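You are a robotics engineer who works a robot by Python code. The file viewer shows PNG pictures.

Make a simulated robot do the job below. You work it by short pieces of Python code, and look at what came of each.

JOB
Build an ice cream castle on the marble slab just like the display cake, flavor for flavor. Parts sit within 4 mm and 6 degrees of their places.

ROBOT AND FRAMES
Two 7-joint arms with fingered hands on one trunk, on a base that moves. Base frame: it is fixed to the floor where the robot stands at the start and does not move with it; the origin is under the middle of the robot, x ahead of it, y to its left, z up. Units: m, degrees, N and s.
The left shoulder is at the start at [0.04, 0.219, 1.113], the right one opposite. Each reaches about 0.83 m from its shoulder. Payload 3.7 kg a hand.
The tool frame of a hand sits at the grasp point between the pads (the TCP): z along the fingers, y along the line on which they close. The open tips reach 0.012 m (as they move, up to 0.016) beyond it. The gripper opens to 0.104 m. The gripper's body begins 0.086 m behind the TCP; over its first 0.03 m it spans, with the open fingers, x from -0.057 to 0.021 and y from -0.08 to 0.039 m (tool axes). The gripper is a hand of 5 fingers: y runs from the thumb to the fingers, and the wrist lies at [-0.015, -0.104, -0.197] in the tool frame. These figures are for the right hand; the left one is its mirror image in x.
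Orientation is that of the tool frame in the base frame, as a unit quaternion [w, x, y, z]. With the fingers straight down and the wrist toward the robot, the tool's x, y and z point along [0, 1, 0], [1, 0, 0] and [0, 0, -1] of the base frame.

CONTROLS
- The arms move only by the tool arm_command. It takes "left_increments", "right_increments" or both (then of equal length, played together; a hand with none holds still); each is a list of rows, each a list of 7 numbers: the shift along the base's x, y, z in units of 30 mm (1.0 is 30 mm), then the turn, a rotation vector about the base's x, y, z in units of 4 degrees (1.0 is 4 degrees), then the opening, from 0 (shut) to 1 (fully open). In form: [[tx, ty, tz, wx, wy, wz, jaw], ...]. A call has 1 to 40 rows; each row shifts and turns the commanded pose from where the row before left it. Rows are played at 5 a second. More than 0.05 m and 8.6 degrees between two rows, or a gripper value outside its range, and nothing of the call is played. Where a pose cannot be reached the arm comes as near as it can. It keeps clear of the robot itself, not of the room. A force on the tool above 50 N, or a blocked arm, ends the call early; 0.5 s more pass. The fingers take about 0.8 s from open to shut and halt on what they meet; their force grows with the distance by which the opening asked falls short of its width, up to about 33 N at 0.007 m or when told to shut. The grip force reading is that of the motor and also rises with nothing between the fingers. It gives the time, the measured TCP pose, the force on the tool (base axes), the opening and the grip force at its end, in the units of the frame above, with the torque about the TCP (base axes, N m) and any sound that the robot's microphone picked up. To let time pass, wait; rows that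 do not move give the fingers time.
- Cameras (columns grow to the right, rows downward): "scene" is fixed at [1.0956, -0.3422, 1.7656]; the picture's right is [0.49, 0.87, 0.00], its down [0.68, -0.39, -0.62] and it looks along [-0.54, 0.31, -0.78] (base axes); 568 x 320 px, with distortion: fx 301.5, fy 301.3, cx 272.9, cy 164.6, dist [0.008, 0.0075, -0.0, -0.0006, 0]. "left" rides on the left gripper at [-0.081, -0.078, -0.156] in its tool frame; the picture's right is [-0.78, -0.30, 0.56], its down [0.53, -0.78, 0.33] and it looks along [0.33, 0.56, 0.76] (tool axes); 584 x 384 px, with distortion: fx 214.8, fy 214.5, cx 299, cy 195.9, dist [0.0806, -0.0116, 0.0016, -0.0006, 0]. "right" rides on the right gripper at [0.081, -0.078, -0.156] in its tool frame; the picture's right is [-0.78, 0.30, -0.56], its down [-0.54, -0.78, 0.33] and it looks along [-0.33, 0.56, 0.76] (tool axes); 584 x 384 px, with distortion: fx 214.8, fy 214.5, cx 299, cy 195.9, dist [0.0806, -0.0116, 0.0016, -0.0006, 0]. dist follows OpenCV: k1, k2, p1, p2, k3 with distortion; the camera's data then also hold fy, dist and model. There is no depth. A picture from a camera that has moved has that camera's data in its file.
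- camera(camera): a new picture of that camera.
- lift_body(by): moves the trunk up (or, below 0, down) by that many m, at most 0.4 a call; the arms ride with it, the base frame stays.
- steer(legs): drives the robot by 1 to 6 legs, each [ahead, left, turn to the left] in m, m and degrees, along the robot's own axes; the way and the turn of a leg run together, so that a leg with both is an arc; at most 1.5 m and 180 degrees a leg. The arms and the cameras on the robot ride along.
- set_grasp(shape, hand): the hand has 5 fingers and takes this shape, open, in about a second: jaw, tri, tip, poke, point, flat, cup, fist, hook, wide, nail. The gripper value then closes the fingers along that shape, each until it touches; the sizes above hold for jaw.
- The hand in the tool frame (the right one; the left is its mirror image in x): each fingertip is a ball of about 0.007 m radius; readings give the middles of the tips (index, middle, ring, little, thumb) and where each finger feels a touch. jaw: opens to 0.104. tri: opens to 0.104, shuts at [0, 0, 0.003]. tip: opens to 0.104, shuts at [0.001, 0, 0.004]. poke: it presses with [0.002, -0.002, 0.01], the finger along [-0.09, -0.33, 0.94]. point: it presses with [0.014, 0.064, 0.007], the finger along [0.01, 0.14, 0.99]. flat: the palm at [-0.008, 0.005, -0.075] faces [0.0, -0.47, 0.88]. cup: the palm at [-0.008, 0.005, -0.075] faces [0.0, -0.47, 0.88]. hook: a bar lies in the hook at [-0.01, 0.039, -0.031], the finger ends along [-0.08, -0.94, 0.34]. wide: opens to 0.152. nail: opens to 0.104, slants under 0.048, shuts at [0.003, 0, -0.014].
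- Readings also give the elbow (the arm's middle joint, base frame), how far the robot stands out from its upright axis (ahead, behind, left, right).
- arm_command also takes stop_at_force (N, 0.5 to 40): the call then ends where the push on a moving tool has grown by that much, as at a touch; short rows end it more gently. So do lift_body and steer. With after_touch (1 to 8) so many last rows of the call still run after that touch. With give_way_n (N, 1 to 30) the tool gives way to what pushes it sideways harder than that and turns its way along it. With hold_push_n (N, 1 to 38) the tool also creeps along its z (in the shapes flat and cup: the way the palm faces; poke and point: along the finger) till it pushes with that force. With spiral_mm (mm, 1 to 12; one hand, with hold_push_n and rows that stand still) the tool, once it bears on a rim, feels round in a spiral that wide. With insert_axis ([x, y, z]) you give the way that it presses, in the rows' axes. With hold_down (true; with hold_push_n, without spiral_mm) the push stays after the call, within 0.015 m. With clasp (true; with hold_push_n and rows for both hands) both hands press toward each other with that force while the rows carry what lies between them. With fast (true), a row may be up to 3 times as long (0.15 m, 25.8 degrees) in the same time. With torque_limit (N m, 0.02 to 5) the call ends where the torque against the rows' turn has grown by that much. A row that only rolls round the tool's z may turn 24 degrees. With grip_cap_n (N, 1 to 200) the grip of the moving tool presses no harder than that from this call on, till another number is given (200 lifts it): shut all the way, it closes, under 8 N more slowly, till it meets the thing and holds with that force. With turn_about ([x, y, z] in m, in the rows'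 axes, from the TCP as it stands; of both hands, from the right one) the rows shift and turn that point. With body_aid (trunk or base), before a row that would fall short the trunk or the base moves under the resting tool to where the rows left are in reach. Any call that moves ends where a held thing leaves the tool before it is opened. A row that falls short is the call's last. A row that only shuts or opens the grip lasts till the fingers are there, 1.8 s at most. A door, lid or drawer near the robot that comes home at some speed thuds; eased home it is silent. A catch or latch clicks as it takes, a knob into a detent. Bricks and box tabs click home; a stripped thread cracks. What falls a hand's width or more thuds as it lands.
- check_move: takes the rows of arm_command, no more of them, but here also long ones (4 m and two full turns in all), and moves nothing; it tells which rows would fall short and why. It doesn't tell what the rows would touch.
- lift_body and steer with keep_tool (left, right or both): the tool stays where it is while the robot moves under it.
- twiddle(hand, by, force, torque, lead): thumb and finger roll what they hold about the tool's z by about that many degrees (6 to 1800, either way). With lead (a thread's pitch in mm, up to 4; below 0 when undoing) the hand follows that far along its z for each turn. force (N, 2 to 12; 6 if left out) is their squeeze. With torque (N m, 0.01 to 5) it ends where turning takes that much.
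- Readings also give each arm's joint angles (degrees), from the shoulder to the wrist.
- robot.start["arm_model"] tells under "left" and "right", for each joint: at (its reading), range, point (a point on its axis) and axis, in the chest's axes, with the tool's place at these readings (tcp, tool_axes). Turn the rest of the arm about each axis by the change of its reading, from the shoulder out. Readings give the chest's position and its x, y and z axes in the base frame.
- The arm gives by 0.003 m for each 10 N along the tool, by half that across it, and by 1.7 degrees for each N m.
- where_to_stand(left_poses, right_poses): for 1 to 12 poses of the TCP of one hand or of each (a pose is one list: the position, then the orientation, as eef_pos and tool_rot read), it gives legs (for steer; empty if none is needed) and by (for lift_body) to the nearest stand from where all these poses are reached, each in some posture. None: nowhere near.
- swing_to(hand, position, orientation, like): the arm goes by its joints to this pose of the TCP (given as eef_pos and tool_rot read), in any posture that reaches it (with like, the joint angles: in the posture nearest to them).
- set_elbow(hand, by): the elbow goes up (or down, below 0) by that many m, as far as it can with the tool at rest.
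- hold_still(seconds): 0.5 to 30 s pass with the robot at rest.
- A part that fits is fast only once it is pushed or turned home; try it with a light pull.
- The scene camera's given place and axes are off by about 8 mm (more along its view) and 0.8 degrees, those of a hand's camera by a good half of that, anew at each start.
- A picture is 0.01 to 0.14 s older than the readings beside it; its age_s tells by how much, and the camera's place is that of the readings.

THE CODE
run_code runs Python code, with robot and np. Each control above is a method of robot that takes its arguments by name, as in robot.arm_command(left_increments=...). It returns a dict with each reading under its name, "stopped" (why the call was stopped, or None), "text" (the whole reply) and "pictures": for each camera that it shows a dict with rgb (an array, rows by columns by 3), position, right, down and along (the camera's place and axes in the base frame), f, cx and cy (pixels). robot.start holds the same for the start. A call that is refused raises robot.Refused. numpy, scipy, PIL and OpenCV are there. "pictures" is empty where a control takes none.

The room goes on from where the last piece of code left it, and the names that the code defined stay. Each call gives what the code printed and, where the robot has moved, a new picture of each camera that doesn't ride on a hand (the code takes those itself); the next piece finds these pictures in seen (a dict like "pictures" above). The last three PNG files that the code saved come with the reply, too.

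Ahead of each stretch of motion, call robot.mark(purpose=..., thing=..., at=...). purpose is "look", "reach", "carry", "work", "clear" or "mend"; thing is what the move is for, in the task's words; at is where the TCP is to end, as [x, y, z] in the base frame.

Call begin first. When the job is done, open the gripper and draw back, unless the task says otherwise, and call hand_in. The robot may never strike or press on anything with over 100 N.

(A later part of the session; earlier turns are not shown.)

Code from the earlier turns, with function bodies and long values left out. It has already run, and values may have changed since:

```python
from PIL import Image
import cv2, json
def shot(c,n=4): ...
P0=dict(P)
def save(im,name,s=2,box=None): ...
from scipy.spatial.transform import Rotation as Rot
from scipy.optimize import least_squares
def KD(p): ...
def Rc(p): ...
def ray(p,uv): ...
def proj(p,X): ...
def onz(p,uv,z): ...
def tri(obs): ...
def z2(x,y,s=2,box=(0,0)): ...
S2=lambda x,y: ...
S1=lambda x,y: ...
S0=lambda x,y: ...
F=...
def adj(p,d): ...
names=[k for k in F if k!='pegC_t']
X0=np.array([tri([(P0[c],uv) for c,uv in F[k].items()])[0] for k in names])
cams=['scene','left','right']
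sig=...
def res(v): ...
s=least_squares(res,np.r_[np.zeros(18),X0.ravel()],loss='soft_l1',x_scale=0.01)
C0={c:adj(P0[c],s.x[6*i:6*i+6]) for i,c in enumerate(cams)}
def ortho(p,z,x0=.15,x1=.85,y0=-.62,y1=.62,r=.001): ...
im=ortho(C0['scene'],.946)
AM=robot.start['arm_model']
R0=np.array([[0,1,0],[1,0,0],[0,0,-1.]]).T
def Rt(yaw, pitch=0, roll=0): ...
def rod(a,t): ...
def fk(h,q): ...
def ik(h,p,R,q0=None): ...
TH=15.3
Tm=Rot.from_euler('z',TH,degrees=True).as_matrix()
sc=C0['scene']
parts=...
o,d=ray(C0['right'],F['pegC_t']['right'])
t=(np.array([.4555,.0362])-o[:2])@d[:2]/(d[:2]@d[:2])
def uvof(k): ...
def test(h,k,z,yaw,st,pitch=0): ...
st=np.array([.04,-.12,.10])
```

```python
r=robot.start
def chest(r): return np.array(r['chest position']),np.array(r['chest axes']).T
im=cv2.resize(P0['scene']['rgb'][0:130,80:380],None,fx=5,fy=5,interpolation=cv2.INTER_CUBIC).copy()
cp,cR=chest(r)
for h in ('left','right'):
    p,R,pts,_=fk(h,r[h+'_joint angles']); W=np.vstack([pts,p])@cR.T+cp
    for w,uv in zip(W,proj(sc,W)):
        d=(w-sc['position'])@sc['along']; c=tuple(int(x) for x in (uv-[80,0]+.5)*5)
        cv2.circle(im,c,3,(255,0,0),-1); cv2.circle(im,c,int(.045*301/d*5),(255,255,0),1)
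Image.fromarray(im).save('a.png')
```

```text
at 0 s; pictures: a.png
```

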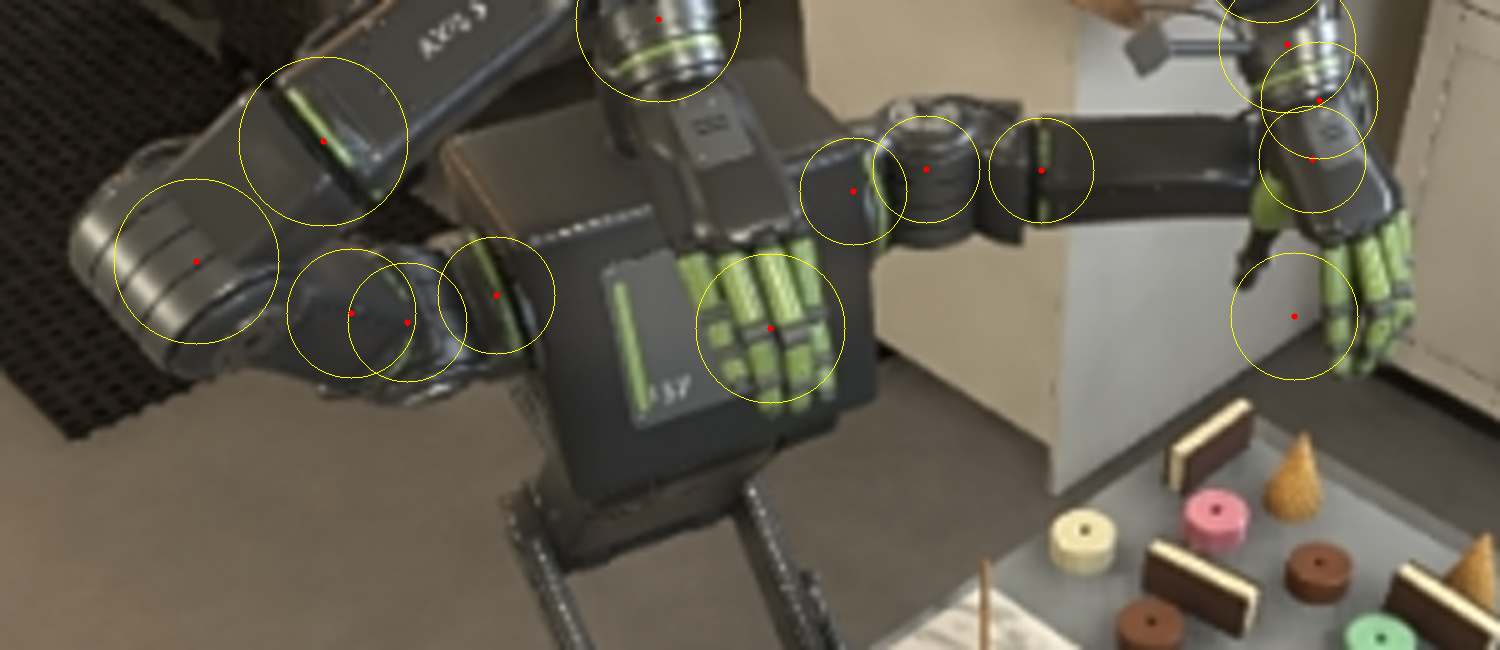

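```python
LOG=[]
def show(r,keys=None):
    print(r['text'] if keys is None else {k:r.get(k) for k in keys})
robot.mark(purpose='reach',thing='stand square in front of the marble slab',at=[0.397,-0.062,1.338])
r=robot.steer(legs=[[0.0247,-0.1077,15.0]]); show(r,['stopped','robot x, y, heading','left_eef_pos','right_eef_pos','left_tool_rot','chest position','chest axes'])
V={}
def view(name,h,n=4):
    p=shot(h,n); p['hand']=h; V[name]=p; return p
view('l0','left');view('r0','right')
r=robot.lift_body(by=0.10); show(r,['stopped','robot x, y, heading','left_eef_pos','right_eef_pos'])
view('l1','left');view('r1','right')
r=robot.set_grasp(shape='tri',hand='right')
r=robot.set_grasp(shape='tri',hand='left'); show(r)
view('l2','left');view('r2','right')
save(V['l2']['rgb'],'l.png',2);save(V['r2']['rgb'],'r.png',2)
```

```text
{'stopped': None, 'robot x, y, heading': [0.0367, -0.1064, 14.5], 'left_eef_pos': [0.3506, 0.3027, 1.1507], 'right_eef_pos': [0.3969, -0.0702, 1.239], 'left_tool_rot': [0.001, 0.613, 0.79, -0.002], 'chest position': [0.0396, -0.1057, 1.1122], 'chest axes': [[0.9685, 0.249, -0.0014], [-0.249, 0.9685, -0.0008], [0.0011, 0.0012, 1.0]]}
{'stopped': None, 'robot x, y, heading': [0.0367, -0.1063, 14.5], 'left_eef_pos': [0.349, 0.3031, 1.2514], 'right_eef_pos': [0.3971, -0.0691, 1.3382]}
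time_s: 5.4
left_eef_pos: [0.35, 0.3032, 1.2511]
left_tool_rot: [0.001, 0.612, 0.791, -0.002]
left_force: [0.2, -0.3, 0.0]
left_moment: [0.0, -0.01, -0.04]
left_opening: 0.1022
left_finger_force: 0.0
left_shape: tri
left_fingertips: [[-0.0075, 0.0576, 0.0034], [0.0092, 0.0595, 0.004], [0.0257, -0.0065, -0.0531], [0.0361, -0.0084, -0.0573], [-0.0003, -0.0596, 0.0022]]
left_joint angles: [88.6, 61.4, -34.4, 113.6, 81.3, -115.4, 41.6]
left_elbow: [0.1098, 0.4212, 1.2263]
right_eef_pos: [0.3974, -0.0696, 1.3397]
right_tool_rot: [-0.001, 0.613, 0.79, -0.001]
right_force: [0.1, 0.1, -0.7]
right_moment: [0.01, 0.01, 0.0]
right_opening: 0.1021
right_finger_force: 0.0
right_shape: tri
right_fingertips: [[0.0082, 0.0579, 0.0034], [-0.0084, 0.0591, 0.0038], [-0.0254, -0.0073, -0.0552], [-0.0366, -0.0083, -0.0612], [-0.0004, -0.0599, 0.0022]]
right_joint angles: [132.1, 25.5, -71.2, 102.3, 99.5, -109.4, 79.3]
right_elbow: [0.3696, -0.3686, 1.415]
trunk travel left (down, up): [-0.45, 0.021]
robot x, y, heading: [0.0367, -0.1063, 14.5]
stands out: [0.48, 0.307, 0.572, 0.404]
chest position: [0.0387, -0.103, 1.2122]
chest axes: [[0.9685, 0.2491, -0.0017], [-0.2491, 0.9685, -0.0012], [0.0014, 0.0016, 1.0]]
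at 5 s; pictures: scene, l.png, r.png
```

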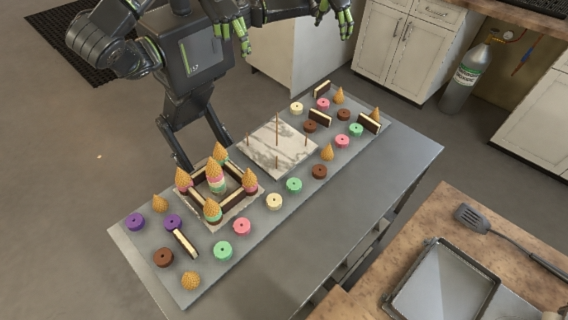

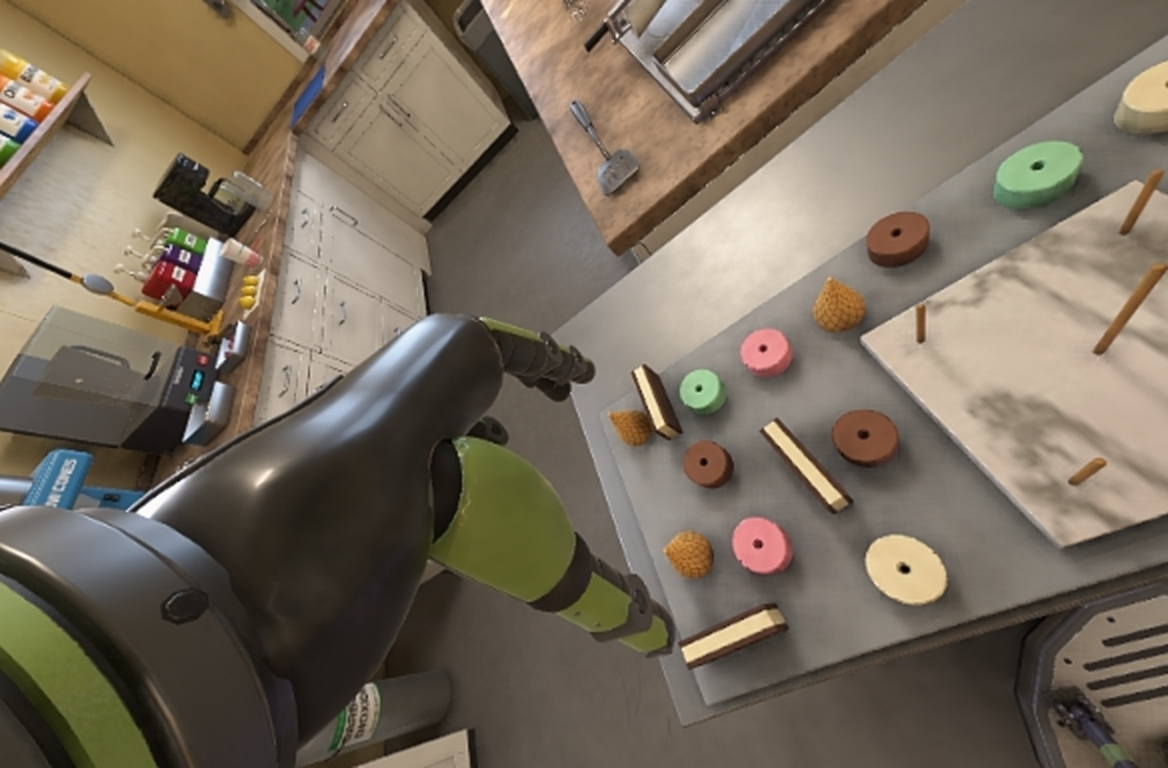

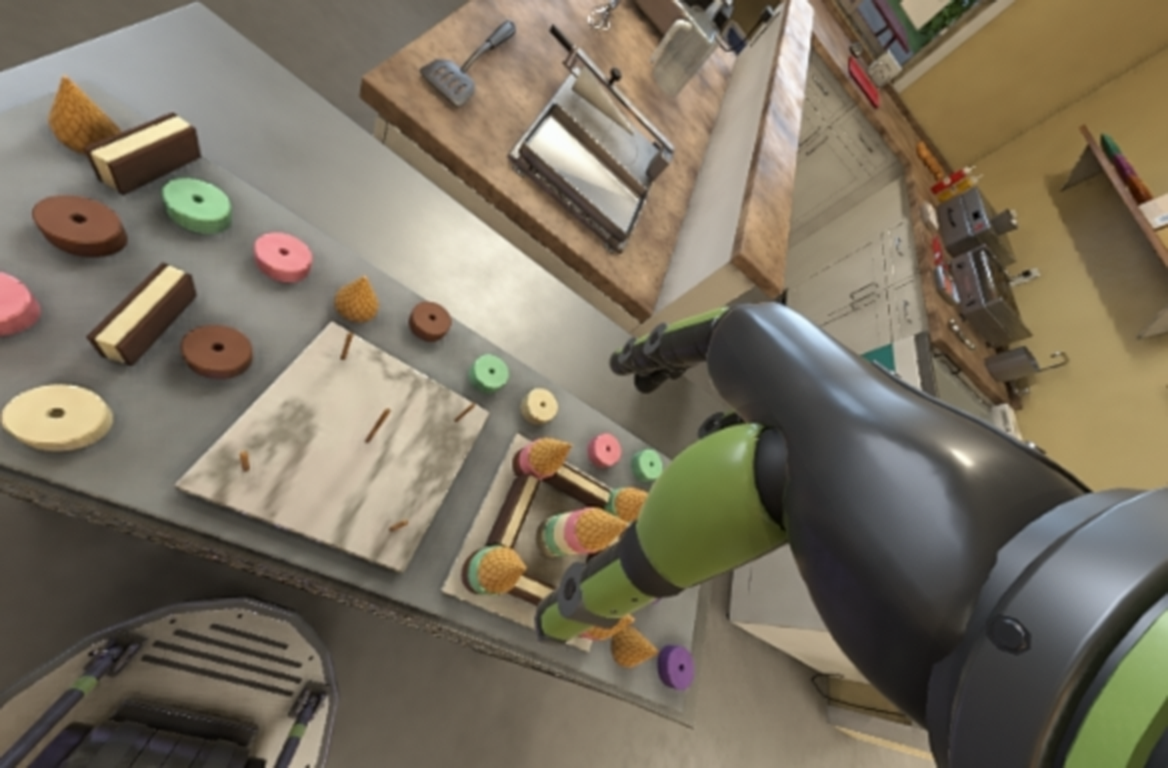

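```python
save(P0['left']['rgb'],'l.png',7,(360,180,584,384))
save(P0['left']['rgb'],'l2.png',7,(370,10,584,190))
save(P0['right']['rgb'],'r.png',7,(0,80,220,250))
```

```text
at 5 s; pictures: l.png, l2.png, r.png
```

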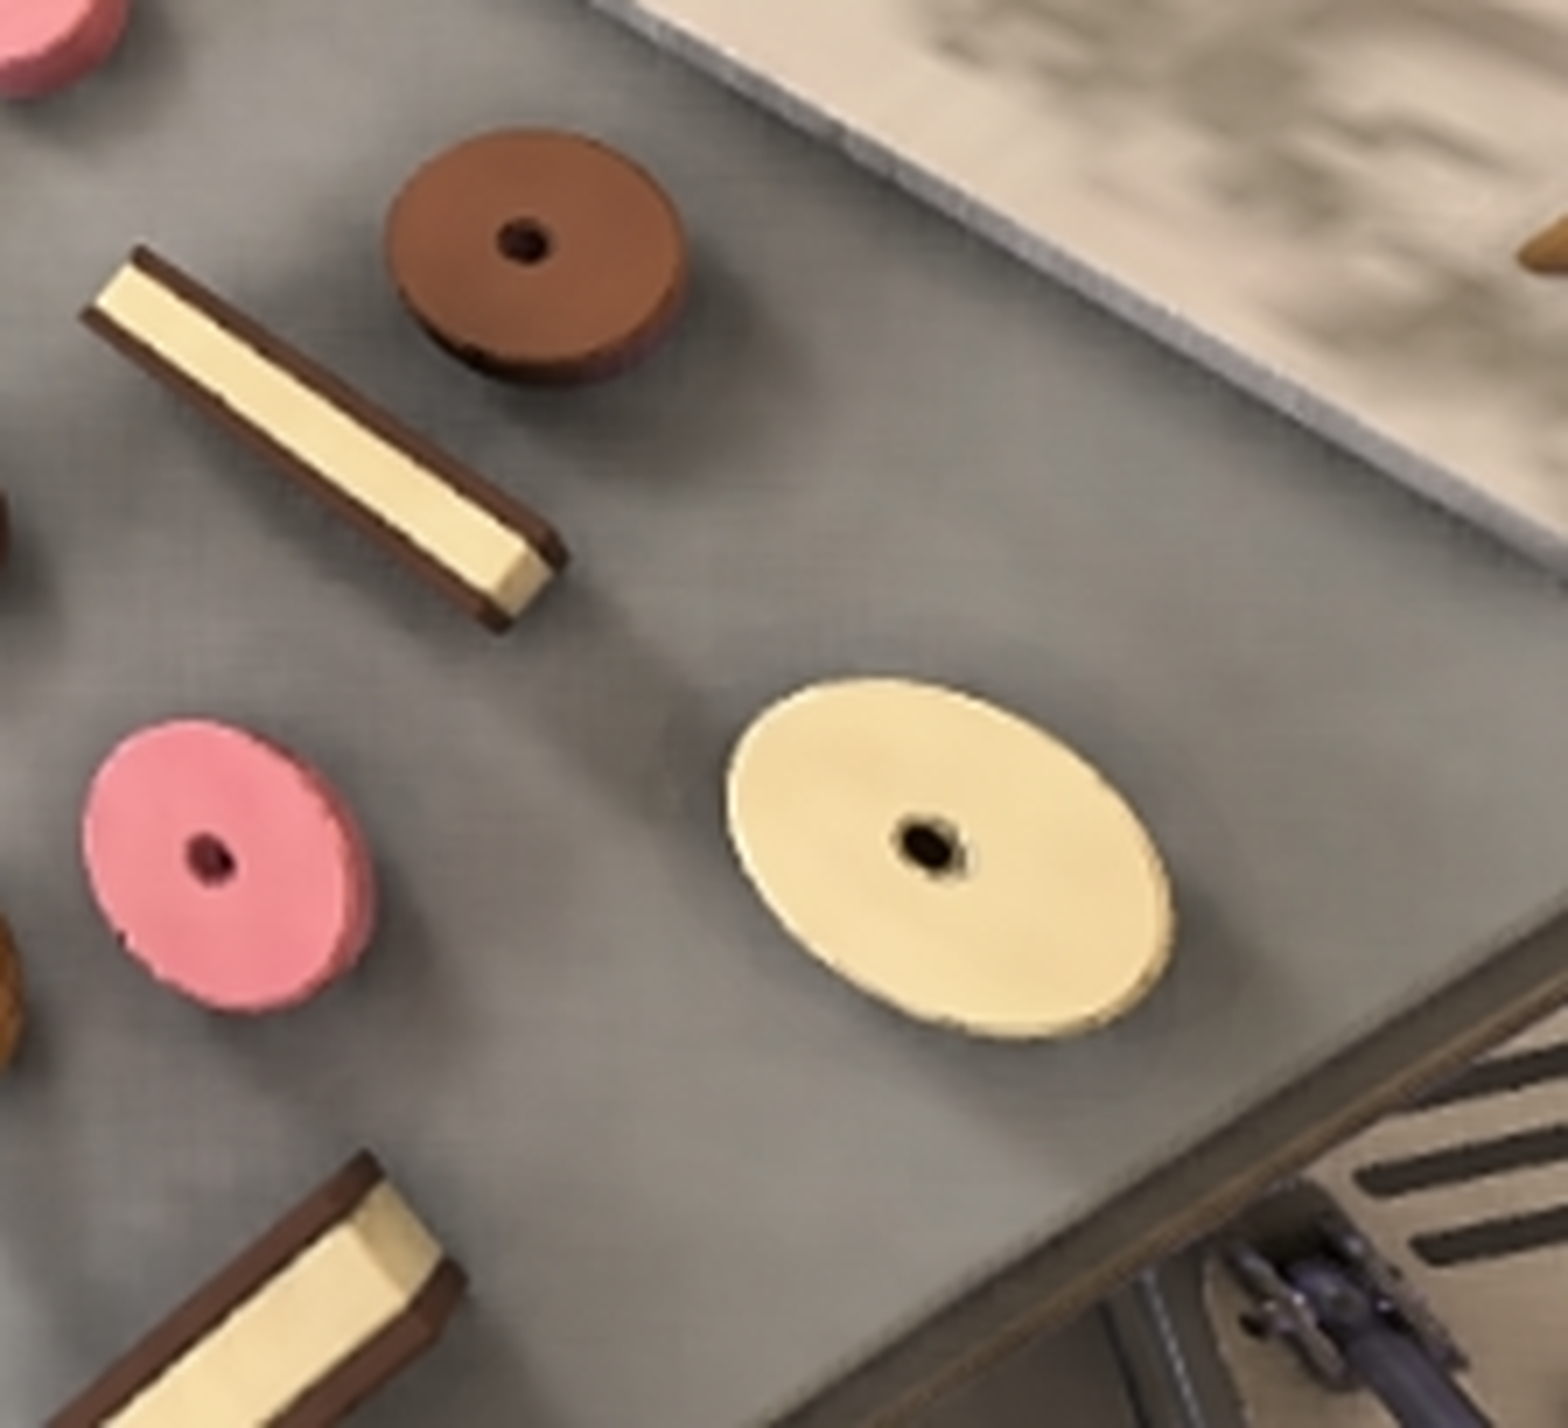

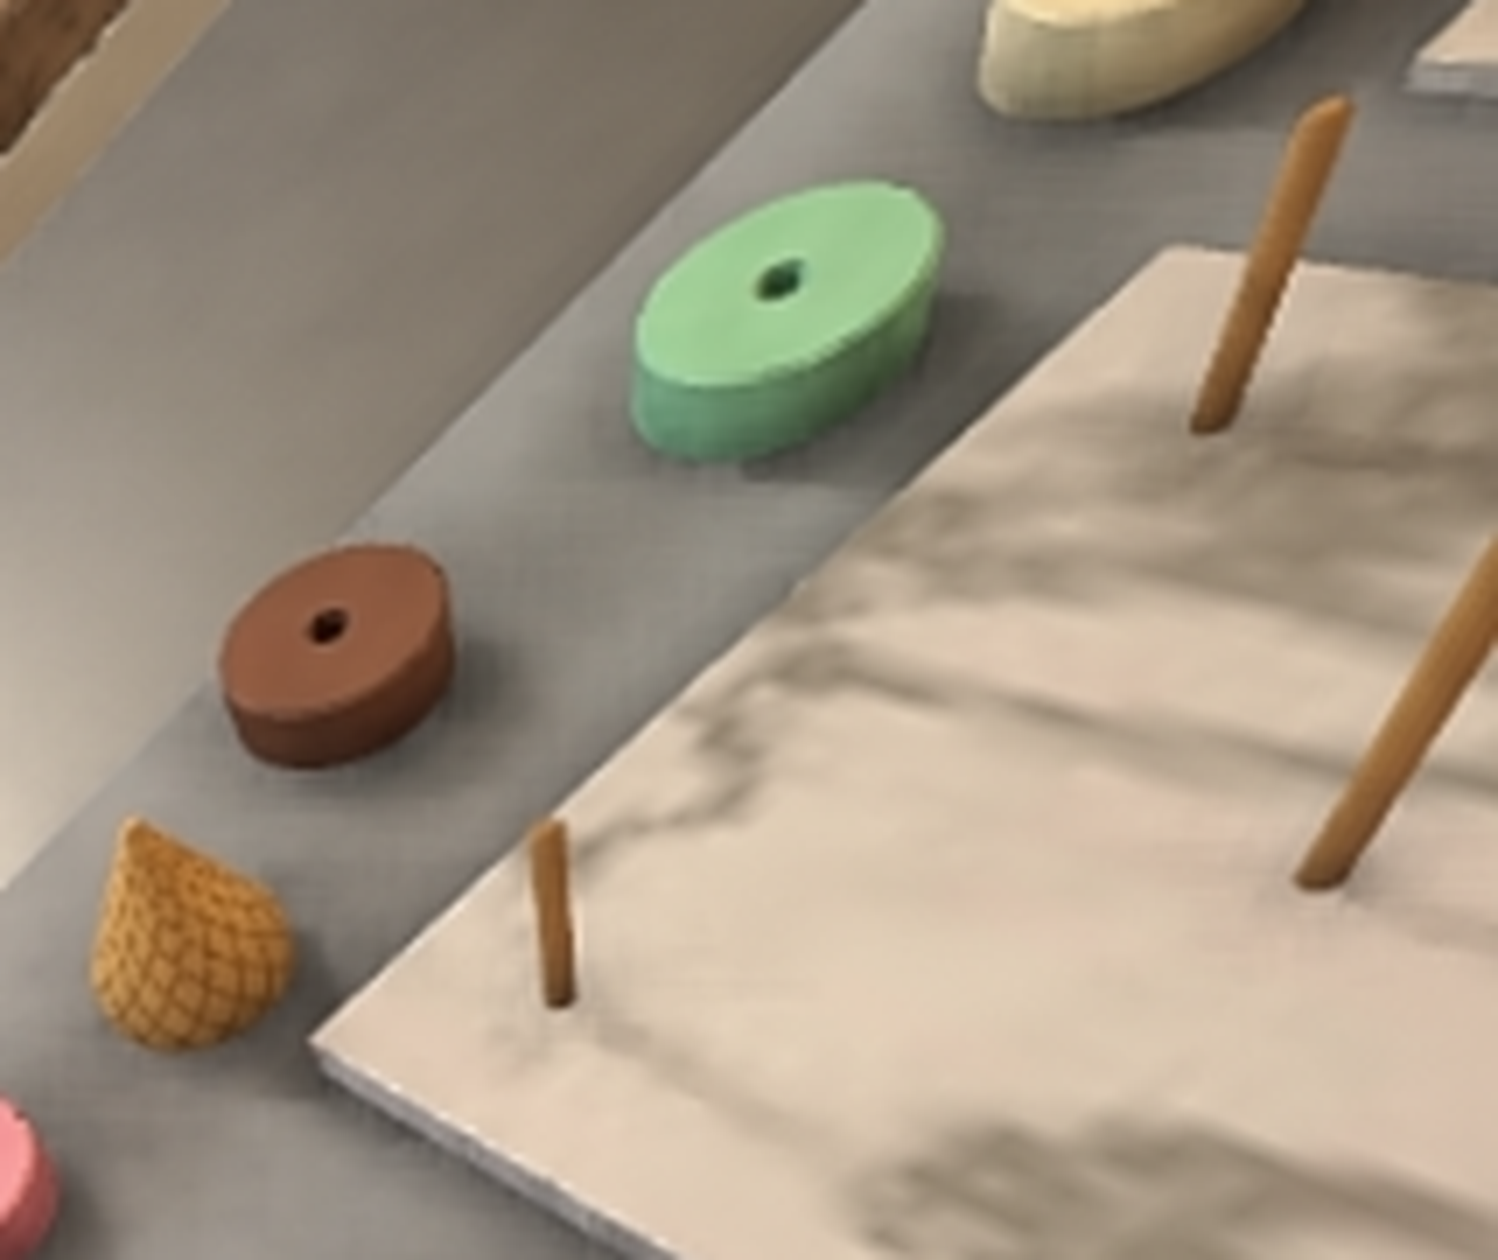

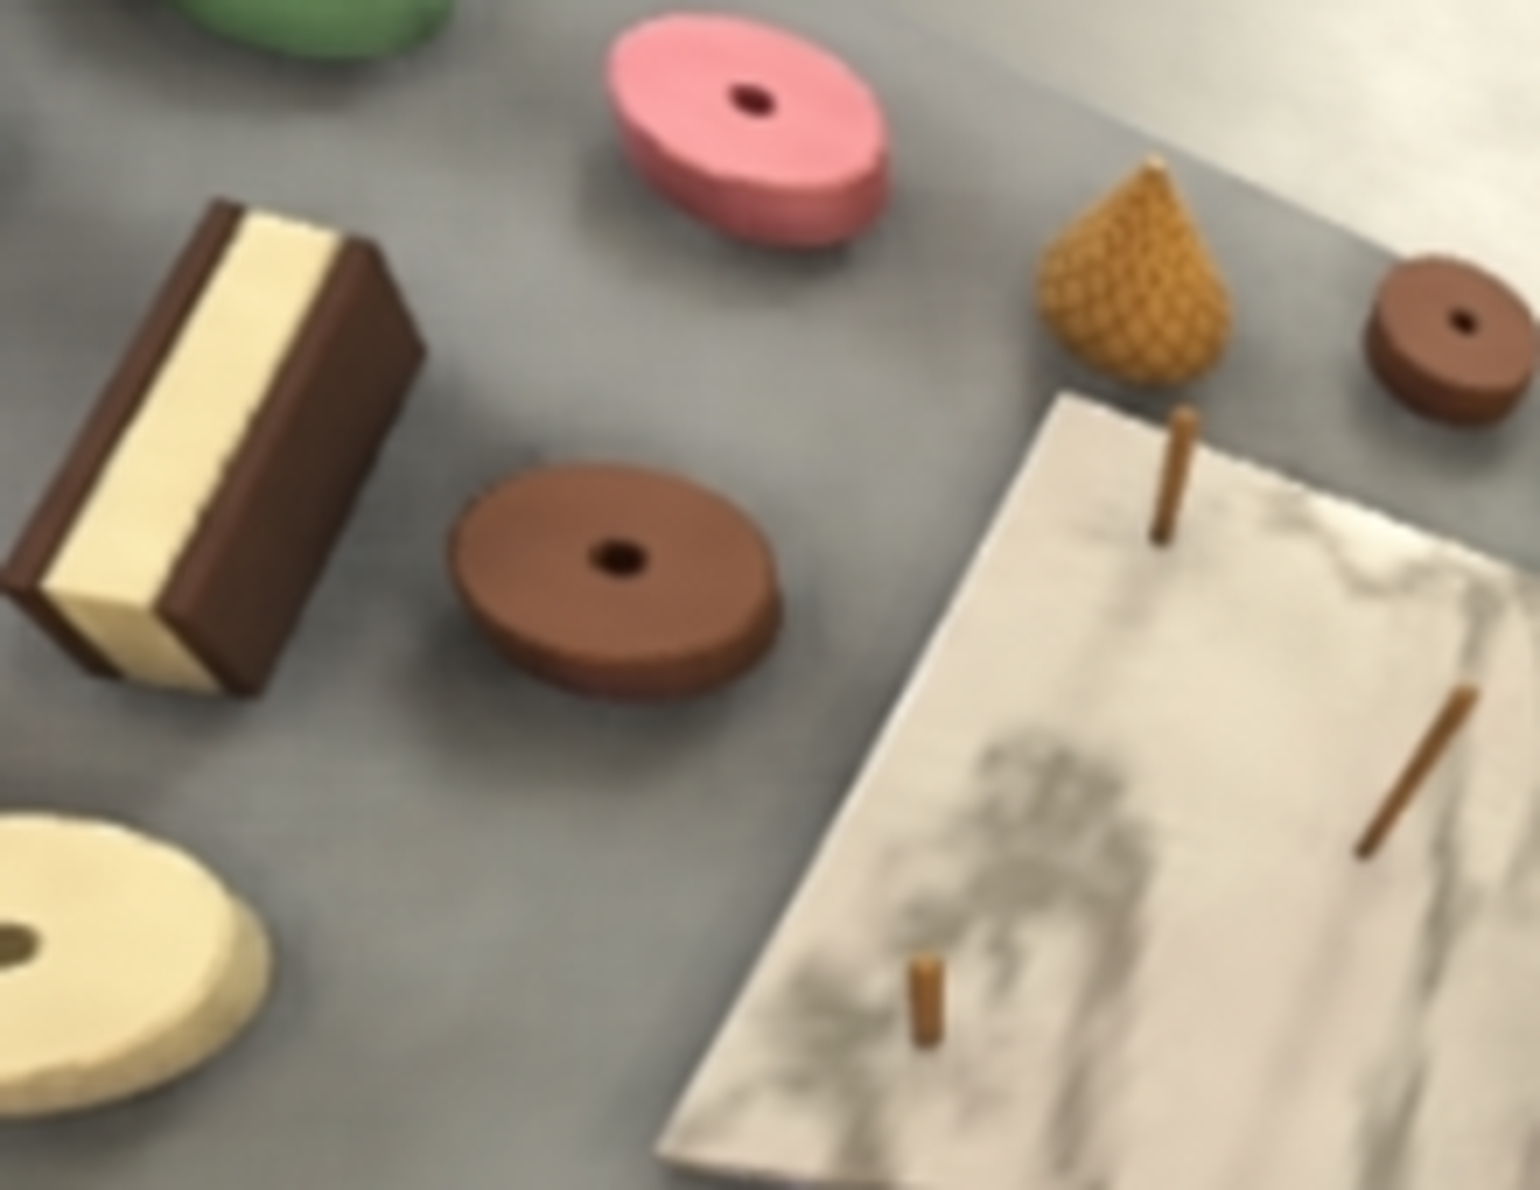

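```python
from scipy import ndimage as ndi
def samp(p,uv):
    uv=np.asarray(uv,np.float32); sh=uv.shape[:-1]; u=uv.reshape(-1,2)
    im=p['rgb'].astype(np.float32)
    return np.stack([ndi.map_coordinates(im[...,c],[u[:,1],u[:,0]],order=1,mode='nearest') for c in range(3)],-1).reshape(*sh,3)
def inside(p,uv,m=4):
    H,W=p['rgb'].shape[:2]; uv=np.atleast_2d(uv); return bool(np.all((uv[:,0]>m)&(uv[:,0]<W-1-m)&(uv[:,1]>m)&(uv[:,1]<H-1-m)))
def front(p,X,k=.45):
    d=np.array(X)-p['position']; return d@p['along']>k*np.linalg.norm(d)
def patch(p,X,half=.03,r=.0005):
    g=np.arange(-half,half+1e-9,r); A,B=np.meshgrid(g,g,indexing='ij')
    W=np.stack([X[0]+A,X[1]+B,np.full(A.shape,X[2])],-1)
    return samp(p,proj(p,W.reshape(-1,3)).reshape(*A.shape,2)),A,B
def hole(p,X,search=.009):
    if not front(p,X) or not inside(p,proj(p,X),8): return None
    I,A,B=patch(p,X,.022,.0005); g=I.mean(-1)
    sc_=ndi.gaussian_filter(g,4)/ndi.gaussian_filter(g,12); sc_[np.hypot(A,B)>search]=9
    i=np.unravel_index(sc_.argmin(),g.shape); c=np.array([A[i],B[i]])
    for _ in range(4):
        rr=np.hypot(A-c[0],B-c[1]); ring=(rr>.008)&(rr<.013); bg=np.median(g[ring]); lo=np.percentile(g[rr<.003],50)
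        if lo>.8*bg: return None
        w=np.clip((bg-g)/(bg-lo),0,1); w=np.clip((w-.2)/.5,0,1)*(rr<.0075)
        c=np.array([(w*A).sum(),(w*B).sum()])/w.sum()
    if g[ring].std()>.08*bg or I[ring].mean(0).max()<70: return None
    return proj(p,[X[0]+c[0],X[1]+c[1],X[2]])[0],2*np.sqrt(w.sum()*.0005**2/np.pi)
def pegpts(p,xy,z0,z1,search=.007):
    out=[]; o=np.array(p['position']); d=np.r_[xy-o[:2],0]; dist=np.linalg.norm(d); d/=dist; n=np.array([-d[1],d[0],0])
    t=np.arange(-.016,.0161,.0002)
    for z in np.arange(z0,z1,.006):
        X=np.r_[xy,z]
        if not front(p,X) or not inside(p,proj(p,X),8): continue
        I=samp(p,proj(p,X+t[:,None]*n)); s_=(I[:,0]-I[:,2])/(I.sum(1)+10)
        k=np.where(abs(t)<search,ndi.gaussian_filter1d(s_,8),-1).argmax(); c=t[k]
        if s_[k]<.2: continue
        b=I[:,2]; Lm=(t<c-.0055)&(t>c-.008); Rm=(t>c+.0055)&(t<c+.008)
        if Lm.sum()<3 or Rm.sum()<3 or max(s_[Lm].max(),s_[Rm].max())>.12: continue
        bl,br=b[Lm].mean(),b[Rm].mean(); lo=np.median(b[abs(t-c)<.0012])
        if min(bl,br)<lo+30: continue
        i=k
        while i>0 and b[i]<(bl+lo)/2: i-=1
        j=k
        while j<len(t)-1 and b[j]<(br+lo)/2: j+=1
        tl=np.interp((bl+lo)/2,[b[i+1],b[i]],[t[i+1],t[i]]); tr=np.interp((br+lo)/2,[b[j-1],b[j]],[t[j-1],t[j]])
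        if .004<tr-tl<.009: out.append((proj(p,X+n*(tl+tr)/2)[0],tr-tl))
    return out
V['ls']=dict(P0['left'],hand='left',pre=True);V['rs']=dict(P0['right'],hand='right',pre=True);V['sc']=dict(P0['scene'],hand='scene')
HE={c:s.x[6*i:6*i+6].copy() for i,c in enumerate(cams)}
ZT=.934; ZS=.9255
scoops=[k for k in parts if k[:3] in('van','cho','min','str','pur')]
LM={k:np.r_[parts[k],ZT] for k in scoops}
PEG={k:np.array(parts[k]) for k in ['C','FL','FR','NR','NL']}
PH={'C':.119,'FL':.066,'FR':.066,'NR':.066,'NL':.066}
fill={k:0 for k in PEG}; gone=set()
OB={}; DV={}
def cal(p): return adj(p,HE[p['hand']])
def detect(name,search=.009,vb=True):
    p=V[name]; q=DV.get(name) or cal(p); q=dict(q,rgb=p['rgb']); o={'h':{},'p':{}}
    for k,X in LM.items():
        if k in gone: continue
        h=hole(q,X,search)
        if h and .005<h[1]<.012: o['h'][k]=h
    for k,xy in PEG.items():
        if p['hand']=='scene' and k in('C','NL'): continue
        z0=ZS+fill[k]+.008
        pp=pegpts(q,xy,z0,ZS+PH[k]-.008,min(search,.007))
        if len(pp)>=2: o['p'][k]=pp
    OB[name]=o
    if vb: print(name,{k:round(v[1]*1000,1) for k,v in o['h'].items()},{k:(len(v),round(np.mean([a[1] for a in v])*1000,1)) for k,v in o['p'].items()})
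for n in ['sc','ls','rs','l0','r0','l1','r1','l2','r2']: detect(n)
```

```text
sc {'van1': np.float32(11.7), 'choc1': np.float32(10.3), 'choc2': np.float32(10.2), 'choc3': np.float32(10.1), 'mint1': np.float32(10.6), 'mint2': np.float32(9.5), 'straw1': np.float32(12.0), 'straw2': np.float32(10.5), 'van2': np.float32(9.5), 'straw3': np.float32(9.7), 'mint3': np.float32(9.3), 'choc4': np.float32(9.3), 'pur1': np.float32(9.7), 'pur2': np.float32(9.6)} {}
ls {'van1': np.float32(7.9), 'choc1': np.float32(9.4), 'choc2': np.float32(9.3), 'choc3': np.float32(9.2), 'mint1': np.float32(9.1), 'mint2': np.float32(8.9), 'straw1': np.float32(9.2), 'straw2': np.float32(9.1)} {'C': (8, np.float64(5.7)), 'FL': (9, np.float64(5.5)), 'FR': (9, np.float64(5.5))}
rs {'choc1': np.float32(9.2), 'choc3': np.float32(9.4), 'mint1': np.float32(9.2), 'mint2': np.float32(9.5), 'straw2': np.float32(9.0), 'van2': np.float32(9.6)} {'C': (18, np.float64(5.5)), 'FL': (9, np.float64(5.4)), 'FR': (8, np.float64(5.7)), 'NR': (9, np.float64(6.0)), 'NL': (9, np.float64(5.6))}
l0 {'van1': np.float32(7.8), 'choc1': np.float32(9.4), 'choc2': np.float32(9.3), 'choc3': np.float32(9.1), 'mint1': np.float32(8.8), 'mint2': np.float32(8.7), 'straw1': np.float32(9.0), 'straw2': np.float32(9.0)} {'FL': (9, np.float64(5.7)), 'NL': (7, np.float64(5.7))}
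r0 {'choc1': np.float32(9.2), 'choc2': np.float32(9.0), 'choc3': np.float32(9.9), 'mint1': np.float32(9.3), 'mint2': np.float32(9.7), 'straw2': np.float32(9.1), 'van2': np.float32(9.8), 'straw3': np.float32(10.3), 'pur2': np.float32(9.9)} {'C': (18, np.float64(5.6)), 'FL': (9, np.float64(5.5)), 'FR': (6, np.float64(5.8)), 'NR': (9, np.float64(6.1)), 'NL': (9, np.float64(5.6))}
l1 {'van1': np.float32(8.1), 'choc1': np.float32(8.8), 'choc2': np.float32(8.9), 'choc3': np.float32(9.2), 'mint1': np.float32(8.8), 'mint2': np.float32(8.6), 'straw1': np.float32(9.0), 'straw2': np.float32(9.3)} {'C': (15, np.float64(5.7)), 'FL': (9, np.float64(5.9)), 'FR': (7, np.float64(5.6)), 'NL': (9, np.float64(5.7))}
r1 {'van1': np.float32(8.8), 'choc1': np.float32(9.0), 'choc2': np.float32(9.4), 'choc3': np.float32(10.0), 'mint1': np.float32(9.1), 'mint2': np.float32(10.0), 'straw2': np.float32(8.9), 'van2': np.float32(10.1), 'straw3': np.float32(10.4), 'mint3': np.float32(10.4), 'pur2': np.float32(9.8)} {'C': (11, np.float64(5.4)), 'FL': (8, np.float64(5.6)), 'NR': (3, np.float64(6.2)), 'NL': (9, np.float64(5.4))}
l2 {'van1': np.float32(7.9), 'choc1': np.float32(9.1), 'choc2': np.float32(9.2), 'choc3': np.float32(8.9), 'mint1': np.float32(8.9), 'mint2': np.float32(8.6), 'straw1': np.float32(8.9), 'straw2': np.float32(9.2)} {'C': (15, np.float64(5.7)), 'FL': (9, np.float64(5.8)), 'FR': (7, np.float64(5.7)), 'NL': (9, np.float64(5.6))}
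r2 {'van1': np.float32(8.7), 'choc1': np.float32(9.0), 'choc2': np.float32(9.3), 'choc3': np.float32(9.9), 'mint1': np.float32(9.2), 'mint2': np.float32(9.8), 'straw2': np.float32(9.5), 'van2': np.float32(10.2), 'straw3': np.float32(10.6), 'mint3': np.float32(10.7), 'pur2': np.float32(10.2)} {'C': (11, np.float64(5.4)), 'FL': (9, np.float64(5.6)), 'NR': (7, np.float64(6.6)), 'NL': (9, np.float64(5.4))}
at 5 s; pictures: none, as the robot has not moved
```

```python
from scipy.sparse import lil_matrix
def adjw(p,d):
    # world-frame shift, and turn about the camera
    q=dict(p); R2=Rot.from_rotvec(d[3:6]).as_matrix()@Rc(p); q['position']=np.array(p['position'])+d[:3]; q['right'],q['down'],q['along']=R2.T; return q
def adjbase(p,b):
    q=dict(p); M=Rot.from_rotvec([0,0,b[2]]).as_matrix(); q['position']=M@np.array(p['position'])+[b[0],b[1],0]; q['right'],q['down'],q['along']=(M@Rc(p)).T; return q
def rays(p,uv):
    K,D=KD(p); n=cv2.undistortPointsIter(np.array(uv,float).reshape(-1,1,2),K,D,None,None,(3,50,1e-9))[:,0]
    d=np.c_[n,np.ones(len(n))]; return d/np.linalg.norm(d,axis=1)[:,None]
PREB=np.zeros(3); VD={}
def BA(vb=True):
    global ZT,PREB
    vs=list(OB); lm=list(LM); pg=list(PEG)
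    x0=np.r_[np.concatenate([HE[c] for c in cams]),PREB,ZT,np.concatenate([LM[k][:2] for k in lm]),np.concatenate([PEG[k] for k in pg]),np.concatenate([VD.get(n,np.zeros(6)) for n in vs])]
    iL=22;iP=iL+2*len(lm);iV=iP+2*len(pg)
    pre={n:(np.array([lm.index(k) for k in OB[n]['h']],int),np.array([v[0] for v in OB[n]['h'].values()]).reshape(-1,2),
            [(pg.index(k),rays(V[n],[a[0] for a in v])) for k,v in OB[n]['p'].items()]) for n in vs}
    def cam(x,j):
        n=vs[j];p=V[n];ci=cams.index(p['hand']); q=adj(p,x[6*ci:6*ci+6])
        if p.get('pre'): q=adjbase(q,x[18:21])
        return adjw(q,x[iV+6*j:iV+6*j+6])
    def rv(x,j):
        n=vs[j];q=cam(x,j); ii,uv,pp=pre[n]; r=[]
        Lx=x[iL:iP].reshape(-1,2); Px=x[iP:iV].reshape(-1,2)
        if len(ii): r.append(((proj(q,np.c_[Lx[ii],np.full(len(ii),x[21])])-uv)/.25).ravel())
        R=Rc(q)
        for k,dc in pp:
            d=dc@R.T; e=Px[k]-q['position'][:2]; hn=np.hypot(d[:,0],d[:,1])
            lat=(d[:,0]*e[1]-d[:,1]*e[0])/hn; dist=np.linalg.norm(e)/hn*dc[:,2]
            r.append(lat/dist*q['f']/(.2*np.sqrt(max(len(dc)/2,1))))
        r.append(x[iV+6*j:iV+6*j+6]/np.array([.0006]*3+[.0017]*3))
        return np.concatenate(r)
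    def pr(x): return np.r_[np.concatenate([x[6*i:6*i+6]/sig[c] for i,c in enumerate(cams)]),x[18:21]/[.003,.003,.005],(x[iL:iV]-x0[iL:iV])/.02]
    def f(x): return np.concatenate([pr(x)]+[rv(x,j) for j in range(len(vs))])
    def jac(x):
        e=1e-6; rows=[]; J=np.zeros((len(pr(x)),len(x))); b=pr(x)
        for i in range(iV):
            y=x.copy();y[i]+=e;J[:,i]=(pr(y)-b)/e
        rows.append(J)
        for j,n in enumerate(vs):
            b=rv(x,j);J=np.zeros((len(b),len(x)));ci=cams.index(V[n]['hand'])
            idx=list(range(6*ci,6*ci+6))+([18,19,20] if V[n].get('pre') else [])+[21]+list(range(iV+6*j,iV+6*j+6))
            for k in pre[n][0]: idx+=[iL+2*k,iL+2*k+1]
            for k,_ in pre[n][2]: idx+=[iP+2*k,iP+2*k+1]
            for i in idx:
                y=x.copy();y[i]+=e;J[:,i]=(rv(y,j)-b)/e
            rows.append(J)
        return np.vstack(rows)
    so=least_squares(f,x0,jac=jac,loss='soft_l1',f_scale=1.5,x_scale='jac',max_nfev=15); x=so.x
    sd=np.sqrt(np.diag(np.linalg.inv(so.jac.T@so.jac)))
    for i,c in enumerate(cams): HE[c]=x[6*i:6*i+6].copy()
    PREB=x[18:21].copy(); ZT=x[21]
    for i,k in enumerate(lm): LM[k]=np.r_[x[iL+2*i:iL+2*i+2],ZT]
    for i,k in enumerate(pg): PEG[k]=x[iP+2*i:iP+2*i+2].copy()
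    for j,n in enumerate(vs): VD[n]=x[iV+6*j:iV+6*j+6].copy(); DV[n]=cam(x,j)
    if vb:
        print('rms',np.sqrt(np.mean(so.fun**2)).round(2),'ZT %.4f +- %.4f'%(ZT,sd[21]),'pre',PREB)
        for i,c in enumerate(cams): print(c,HE[c],sd[6*i:6*i+6])
        print({k:PEG[k] for k in pg},sd[iP:iV])
        print({n:(round(float(np.sqrt(np.mean(rv(x,j)[:-6]**2))),2) if len(rv(x,j))>6 else 0) for j,n in list(enumerate(vs))[-10:]})
BA()
for n in OB: detect(n,.003,False)
BA()
for k in PEG: print(k,Tm.T[:2,:2]@(PEG[k]-PEG['C']))
for n in VD: print(n,VD[n])
```

```text
rms 0.28 ZT 0.9376 +- 0.0036 pre [ 0.0002  0.0006 -0.0006]
scene [ 0.0037 -0.0032 -0.0011 -0.0116 -0.0031  0.0004] [0.0037 0.0038 0.0047 0.0035 0.0034 0.0034]
left [ 0.0015 -0.003  -0.0011  0.0044 -0.0015 -0.002 ] [0.0022 0.0026 0.0026 0.003  0.0024 0.0028]
right [-0.0023  0.0011 -0.0005 -0.0019  0.0015  0.0011] [0.0024 0.0022 0.0025 0.0027 0.0025 0.0027]
{'C': array([0.4555, 0.0369]), 'FL': array([0.5089, 0.1288]), 'FR': array([ 0.547 , -0.0163]), 'NR': array([ 0.4029, -0.0555]), 'NL': array([0.3637, 0.0902])} [0.0022 0.0021 0.0023 0.0022 0.0024 0.0022 0.0032 0.0023 0.0023 0.0021]
{'sc': 0.43, 'ls': 0.25, 'rs': 0.15, 'l0': 0.25, 'r0': 0.17, 'l1': 0.22, 'r1': 0.21, 'l2': 0.24, 'r2': 0.2}
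rms 0.28 ZT 0.9379 +- 0.0036 pre [ 0.0001  0.0006 -0.0007]
scene [ 0.0038 -0.0034 -0.0006 -0.0115 -0.003   0.0006] [0.0038 0.0038 0.0046 0.0035 0.0034 0.0035]
left [ 0.0015 -0.003  -0.0011  0.0046 -0.0018 -0.0019] [0.0022 0.0026 0.0026 0.0029 0.0024 0.0028]
right [-0.0024  0.001  -0.0005 -0.0018  0.0015  0.0013] [0.0024 0.0022 0.0025 0.0027 0.0025 0.0027]
{'C': array([0.4555, 0.0371]), 'FL': array([0.5088, 0.1289]), 'FR': array([ 0.547 , -0.0162]), 'NR': array([ 0.403 , -0.0553]), 'NL': array([0.3637, 0.0904])} [0.0022 0.0021 0.0023 0.0022 0.0024 0.0021 0.0032 0.0024 0.0023 0.0021]
{'sc': 0.43, 'ls': 0.24, 'rs': 0.15, 'l0': 0.22, 'r0': 0.16, 'l1': 0.22, 'r1': 0.21, 'l2': 0.23, 'r2': 0.2}
C [0. 0.]
FL [0.0757 0.0745]
FR [ 0.0742 -0.0755]
NR [-0.075  -0.0753]
NL [-0.0744  0.0756]
sc [-0.      0.0001  0.     -0.0003 -0.0003  0.0001]
ls [ 0.0003  0.0002 -0.0001  0.0004 -0.0004  0.0004]
rs [-0.0003 -0.0001  0.0004 -0.0003  0.     -0.0001]
l0 [ 0.0004 -0.0004 -0.     -0.001  -0.0013  0.0008]
r0 [ 0.0002  0.0002 -0.0009  0.0008  0.0005  0.0001]
l1 [-0.     -0.0001 -0.0007 -0.      0.0011  0.0003]
r1 [ 0.0001 -0.0001  0.0001 -0.0006 -0.0007 -0.0001]
l2 [-0.0007  0.0001  0.0011  0.0005 -0.0001 -0.0018]
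r2 [-0.0001  0.0001  0.0002 -0.      0.0002 -0.0002]
at 5 s; pictures: none, as the robot has not moved
```

```python
L1=lambda x,y:z2(x,y,7,(360,180)); L2=lambda x,y:z2(x,y,7,(370,10)); R1=lambda x,y:z2(x,y,7,(0,80))
ls,rs,sc=DV['ls'],DV['rs'],DV['sc']
print('slabFL top',tri([(ls,L2(310,1040)),(rs,R1(1061,392))]))
print('wallB far-left top',tri([(ls,L1(79,315)),(rs,R1(218,198))]))
print('wallB far-right top',tri([(ls,L1(139,245)),(rs,R1(370,238))]))
print('wallB near-left top',tri([(ls,L1(478,610)),(rs,R1(0,582))]))
print('wallB near-right top',tri([(ls,L1(548,525)),(rs,R1(188,612))]))
print('wallB near-right bot',tri([(ls,L1(570,565)),(rs,R1(258,698))]))
print('wallB near-left bot',tri([(ls,L1(503,634)),(rs,R1(92,675))]))
print('cone3',tri([(ls,L2(135,820)),(rs,R1(1155,158))]))
def zon(p,uv,xy):
    o,d=ray(p,uv); t=(np.array(xy)-o[:2])@d[:2]/(d[:2]@d[:2]); return o+t*d
print('FL top',zon(ls,L2(550,820),PEG['FL']),zon(rs,R1(1186,406),PEG['FL']),'FR top',zon(ls,L2(1345,97),PEG['FR']),'C top',zon(rs,R1(1470,686),PEG['C']))
def circ(c,r,R=np.eye(3),n=60):
    a=np.linspace(0,2*np.pi,n); return np.array(c)+(np.c_[np.cos(a),np.sin(a),0*a]*r)@R.T
def m_scoop(top,R=np.eye(3),r=None,h=None):
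    r=r or SR;h=h or SH; top=np.array(top); return [circ(top,r,R),circ(top-R[:,2]*h,r,R),circ(top,.0044,R)]
def m_cone(base,R=np.eye(3)):
    c=circ(base,CR,R); t=np.array(base)+R[:,2]*CH; return [c,circ(t,.001,R)]+[np.array([c[i],t]) for i in range(0,60,10)]
def m_wall(c,yaw,R=None):
    R=Rot.from_euler('z',yaw,degrees=True).as_matrix() if R is None else R
    q=np.array([[1,1],[1,-1],[-1,-1],[-1,1],[1,1]])*[WL/2,WT/2]
    b=np.c_[q,np.zeros(5)]@R.T+c;t=np.c_[q,np.full(5,WH)]@R.T+c
    return [b,t]+[np.array([b[i],t[i]]) for i in range(4)]
def m_peg(k): return [np.array([np.r_[PEG[k],ZS],np.r_[PEG[k],ZS+PH[k]]]),circ(np.r_[PEG[k],ZS],.003),circ(np.r_[PEG[k],ZS+PH[k]],.0015)]
def over(p,lines,name,s=5,box=None,col=(0,255,255)):
    H,W=p['rgb'].shape[:2]; box=box or (0,0,W,H); box=(max(box[0],0),max(box[1],0),min(box[2],W),min(box[3],H))
    im=np.array(Image.fromarray(p['rgb'][box[1]:box[3],box[0]:box[2]]).resize(((box[2]-box[0])*s,(box[3]-box[1])*s),Image.BICUBIC))
    for l in lines:
        if not all(front(p,x,.35) for x in l): continue
        uv=(proj(p,l)-box[:2]+.5)*s-.5; cv2.polylines(im,[np.round(uv*16).astype(np.int32)],False,col,1,cv2.LINE_AA,4)
    if name: Image.fromarray(im).save(name)
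    return im
SR,SH=.025,.026; CR,CH=.024,.072; WL,WT,WH=.094,.02,.045
ZM=ZT-SH; ZS=ZM+.016
c3=tri([(ls,L2(135,820)),(rs,R1(1155,158))])[0]
M=sum([m_scoop(LM[k]) for k in LM],[])+sum([m_peg(k) for k in PEG],[])+m_cone([c3[0],c3[1],ZM])
over(ls,M,'l.png',7,(370,10,584,190)); over(rs,M,'r.png',7,(0,80,220,250))
```

```text
slabFL top (array([0.533 , 0.1712, 0.9302]), [0.0, 0.0])
wallB far-left top (array([0.4555, 0.2864, 0.9554]), [0.2, 0.2])
wallB far-right top (array([0.4626, 0.2663, 0.9579]), [0.0, 0.0])
wallB near-left top (array([0.3691, 0.2495, 0.9576]), [0.1, 0.1])
wallB near-right top (array([0.378 , 0.2307, 0.9556]), [0.0, 0.0])
wallB near-right bot (array([0.3767, 0.2313, 0.9121]), [0.9, 0.9])
wallB near-left bot (array([0.3686, 0.25  , 0.9141]), [0.0, 0.0])
cone3 (array([0.5771, 0.1778, 0.9878]), [0.7, 0.7])
FL top [0.5086 0.1284 1.0004] [0.5087 0.1292 1.002 ] FR top [ 0.5461 -0.0169  0.9993] C top [0.4555 0.0372 1.0531]
at 5 s; pictures: l.png, r.png
```

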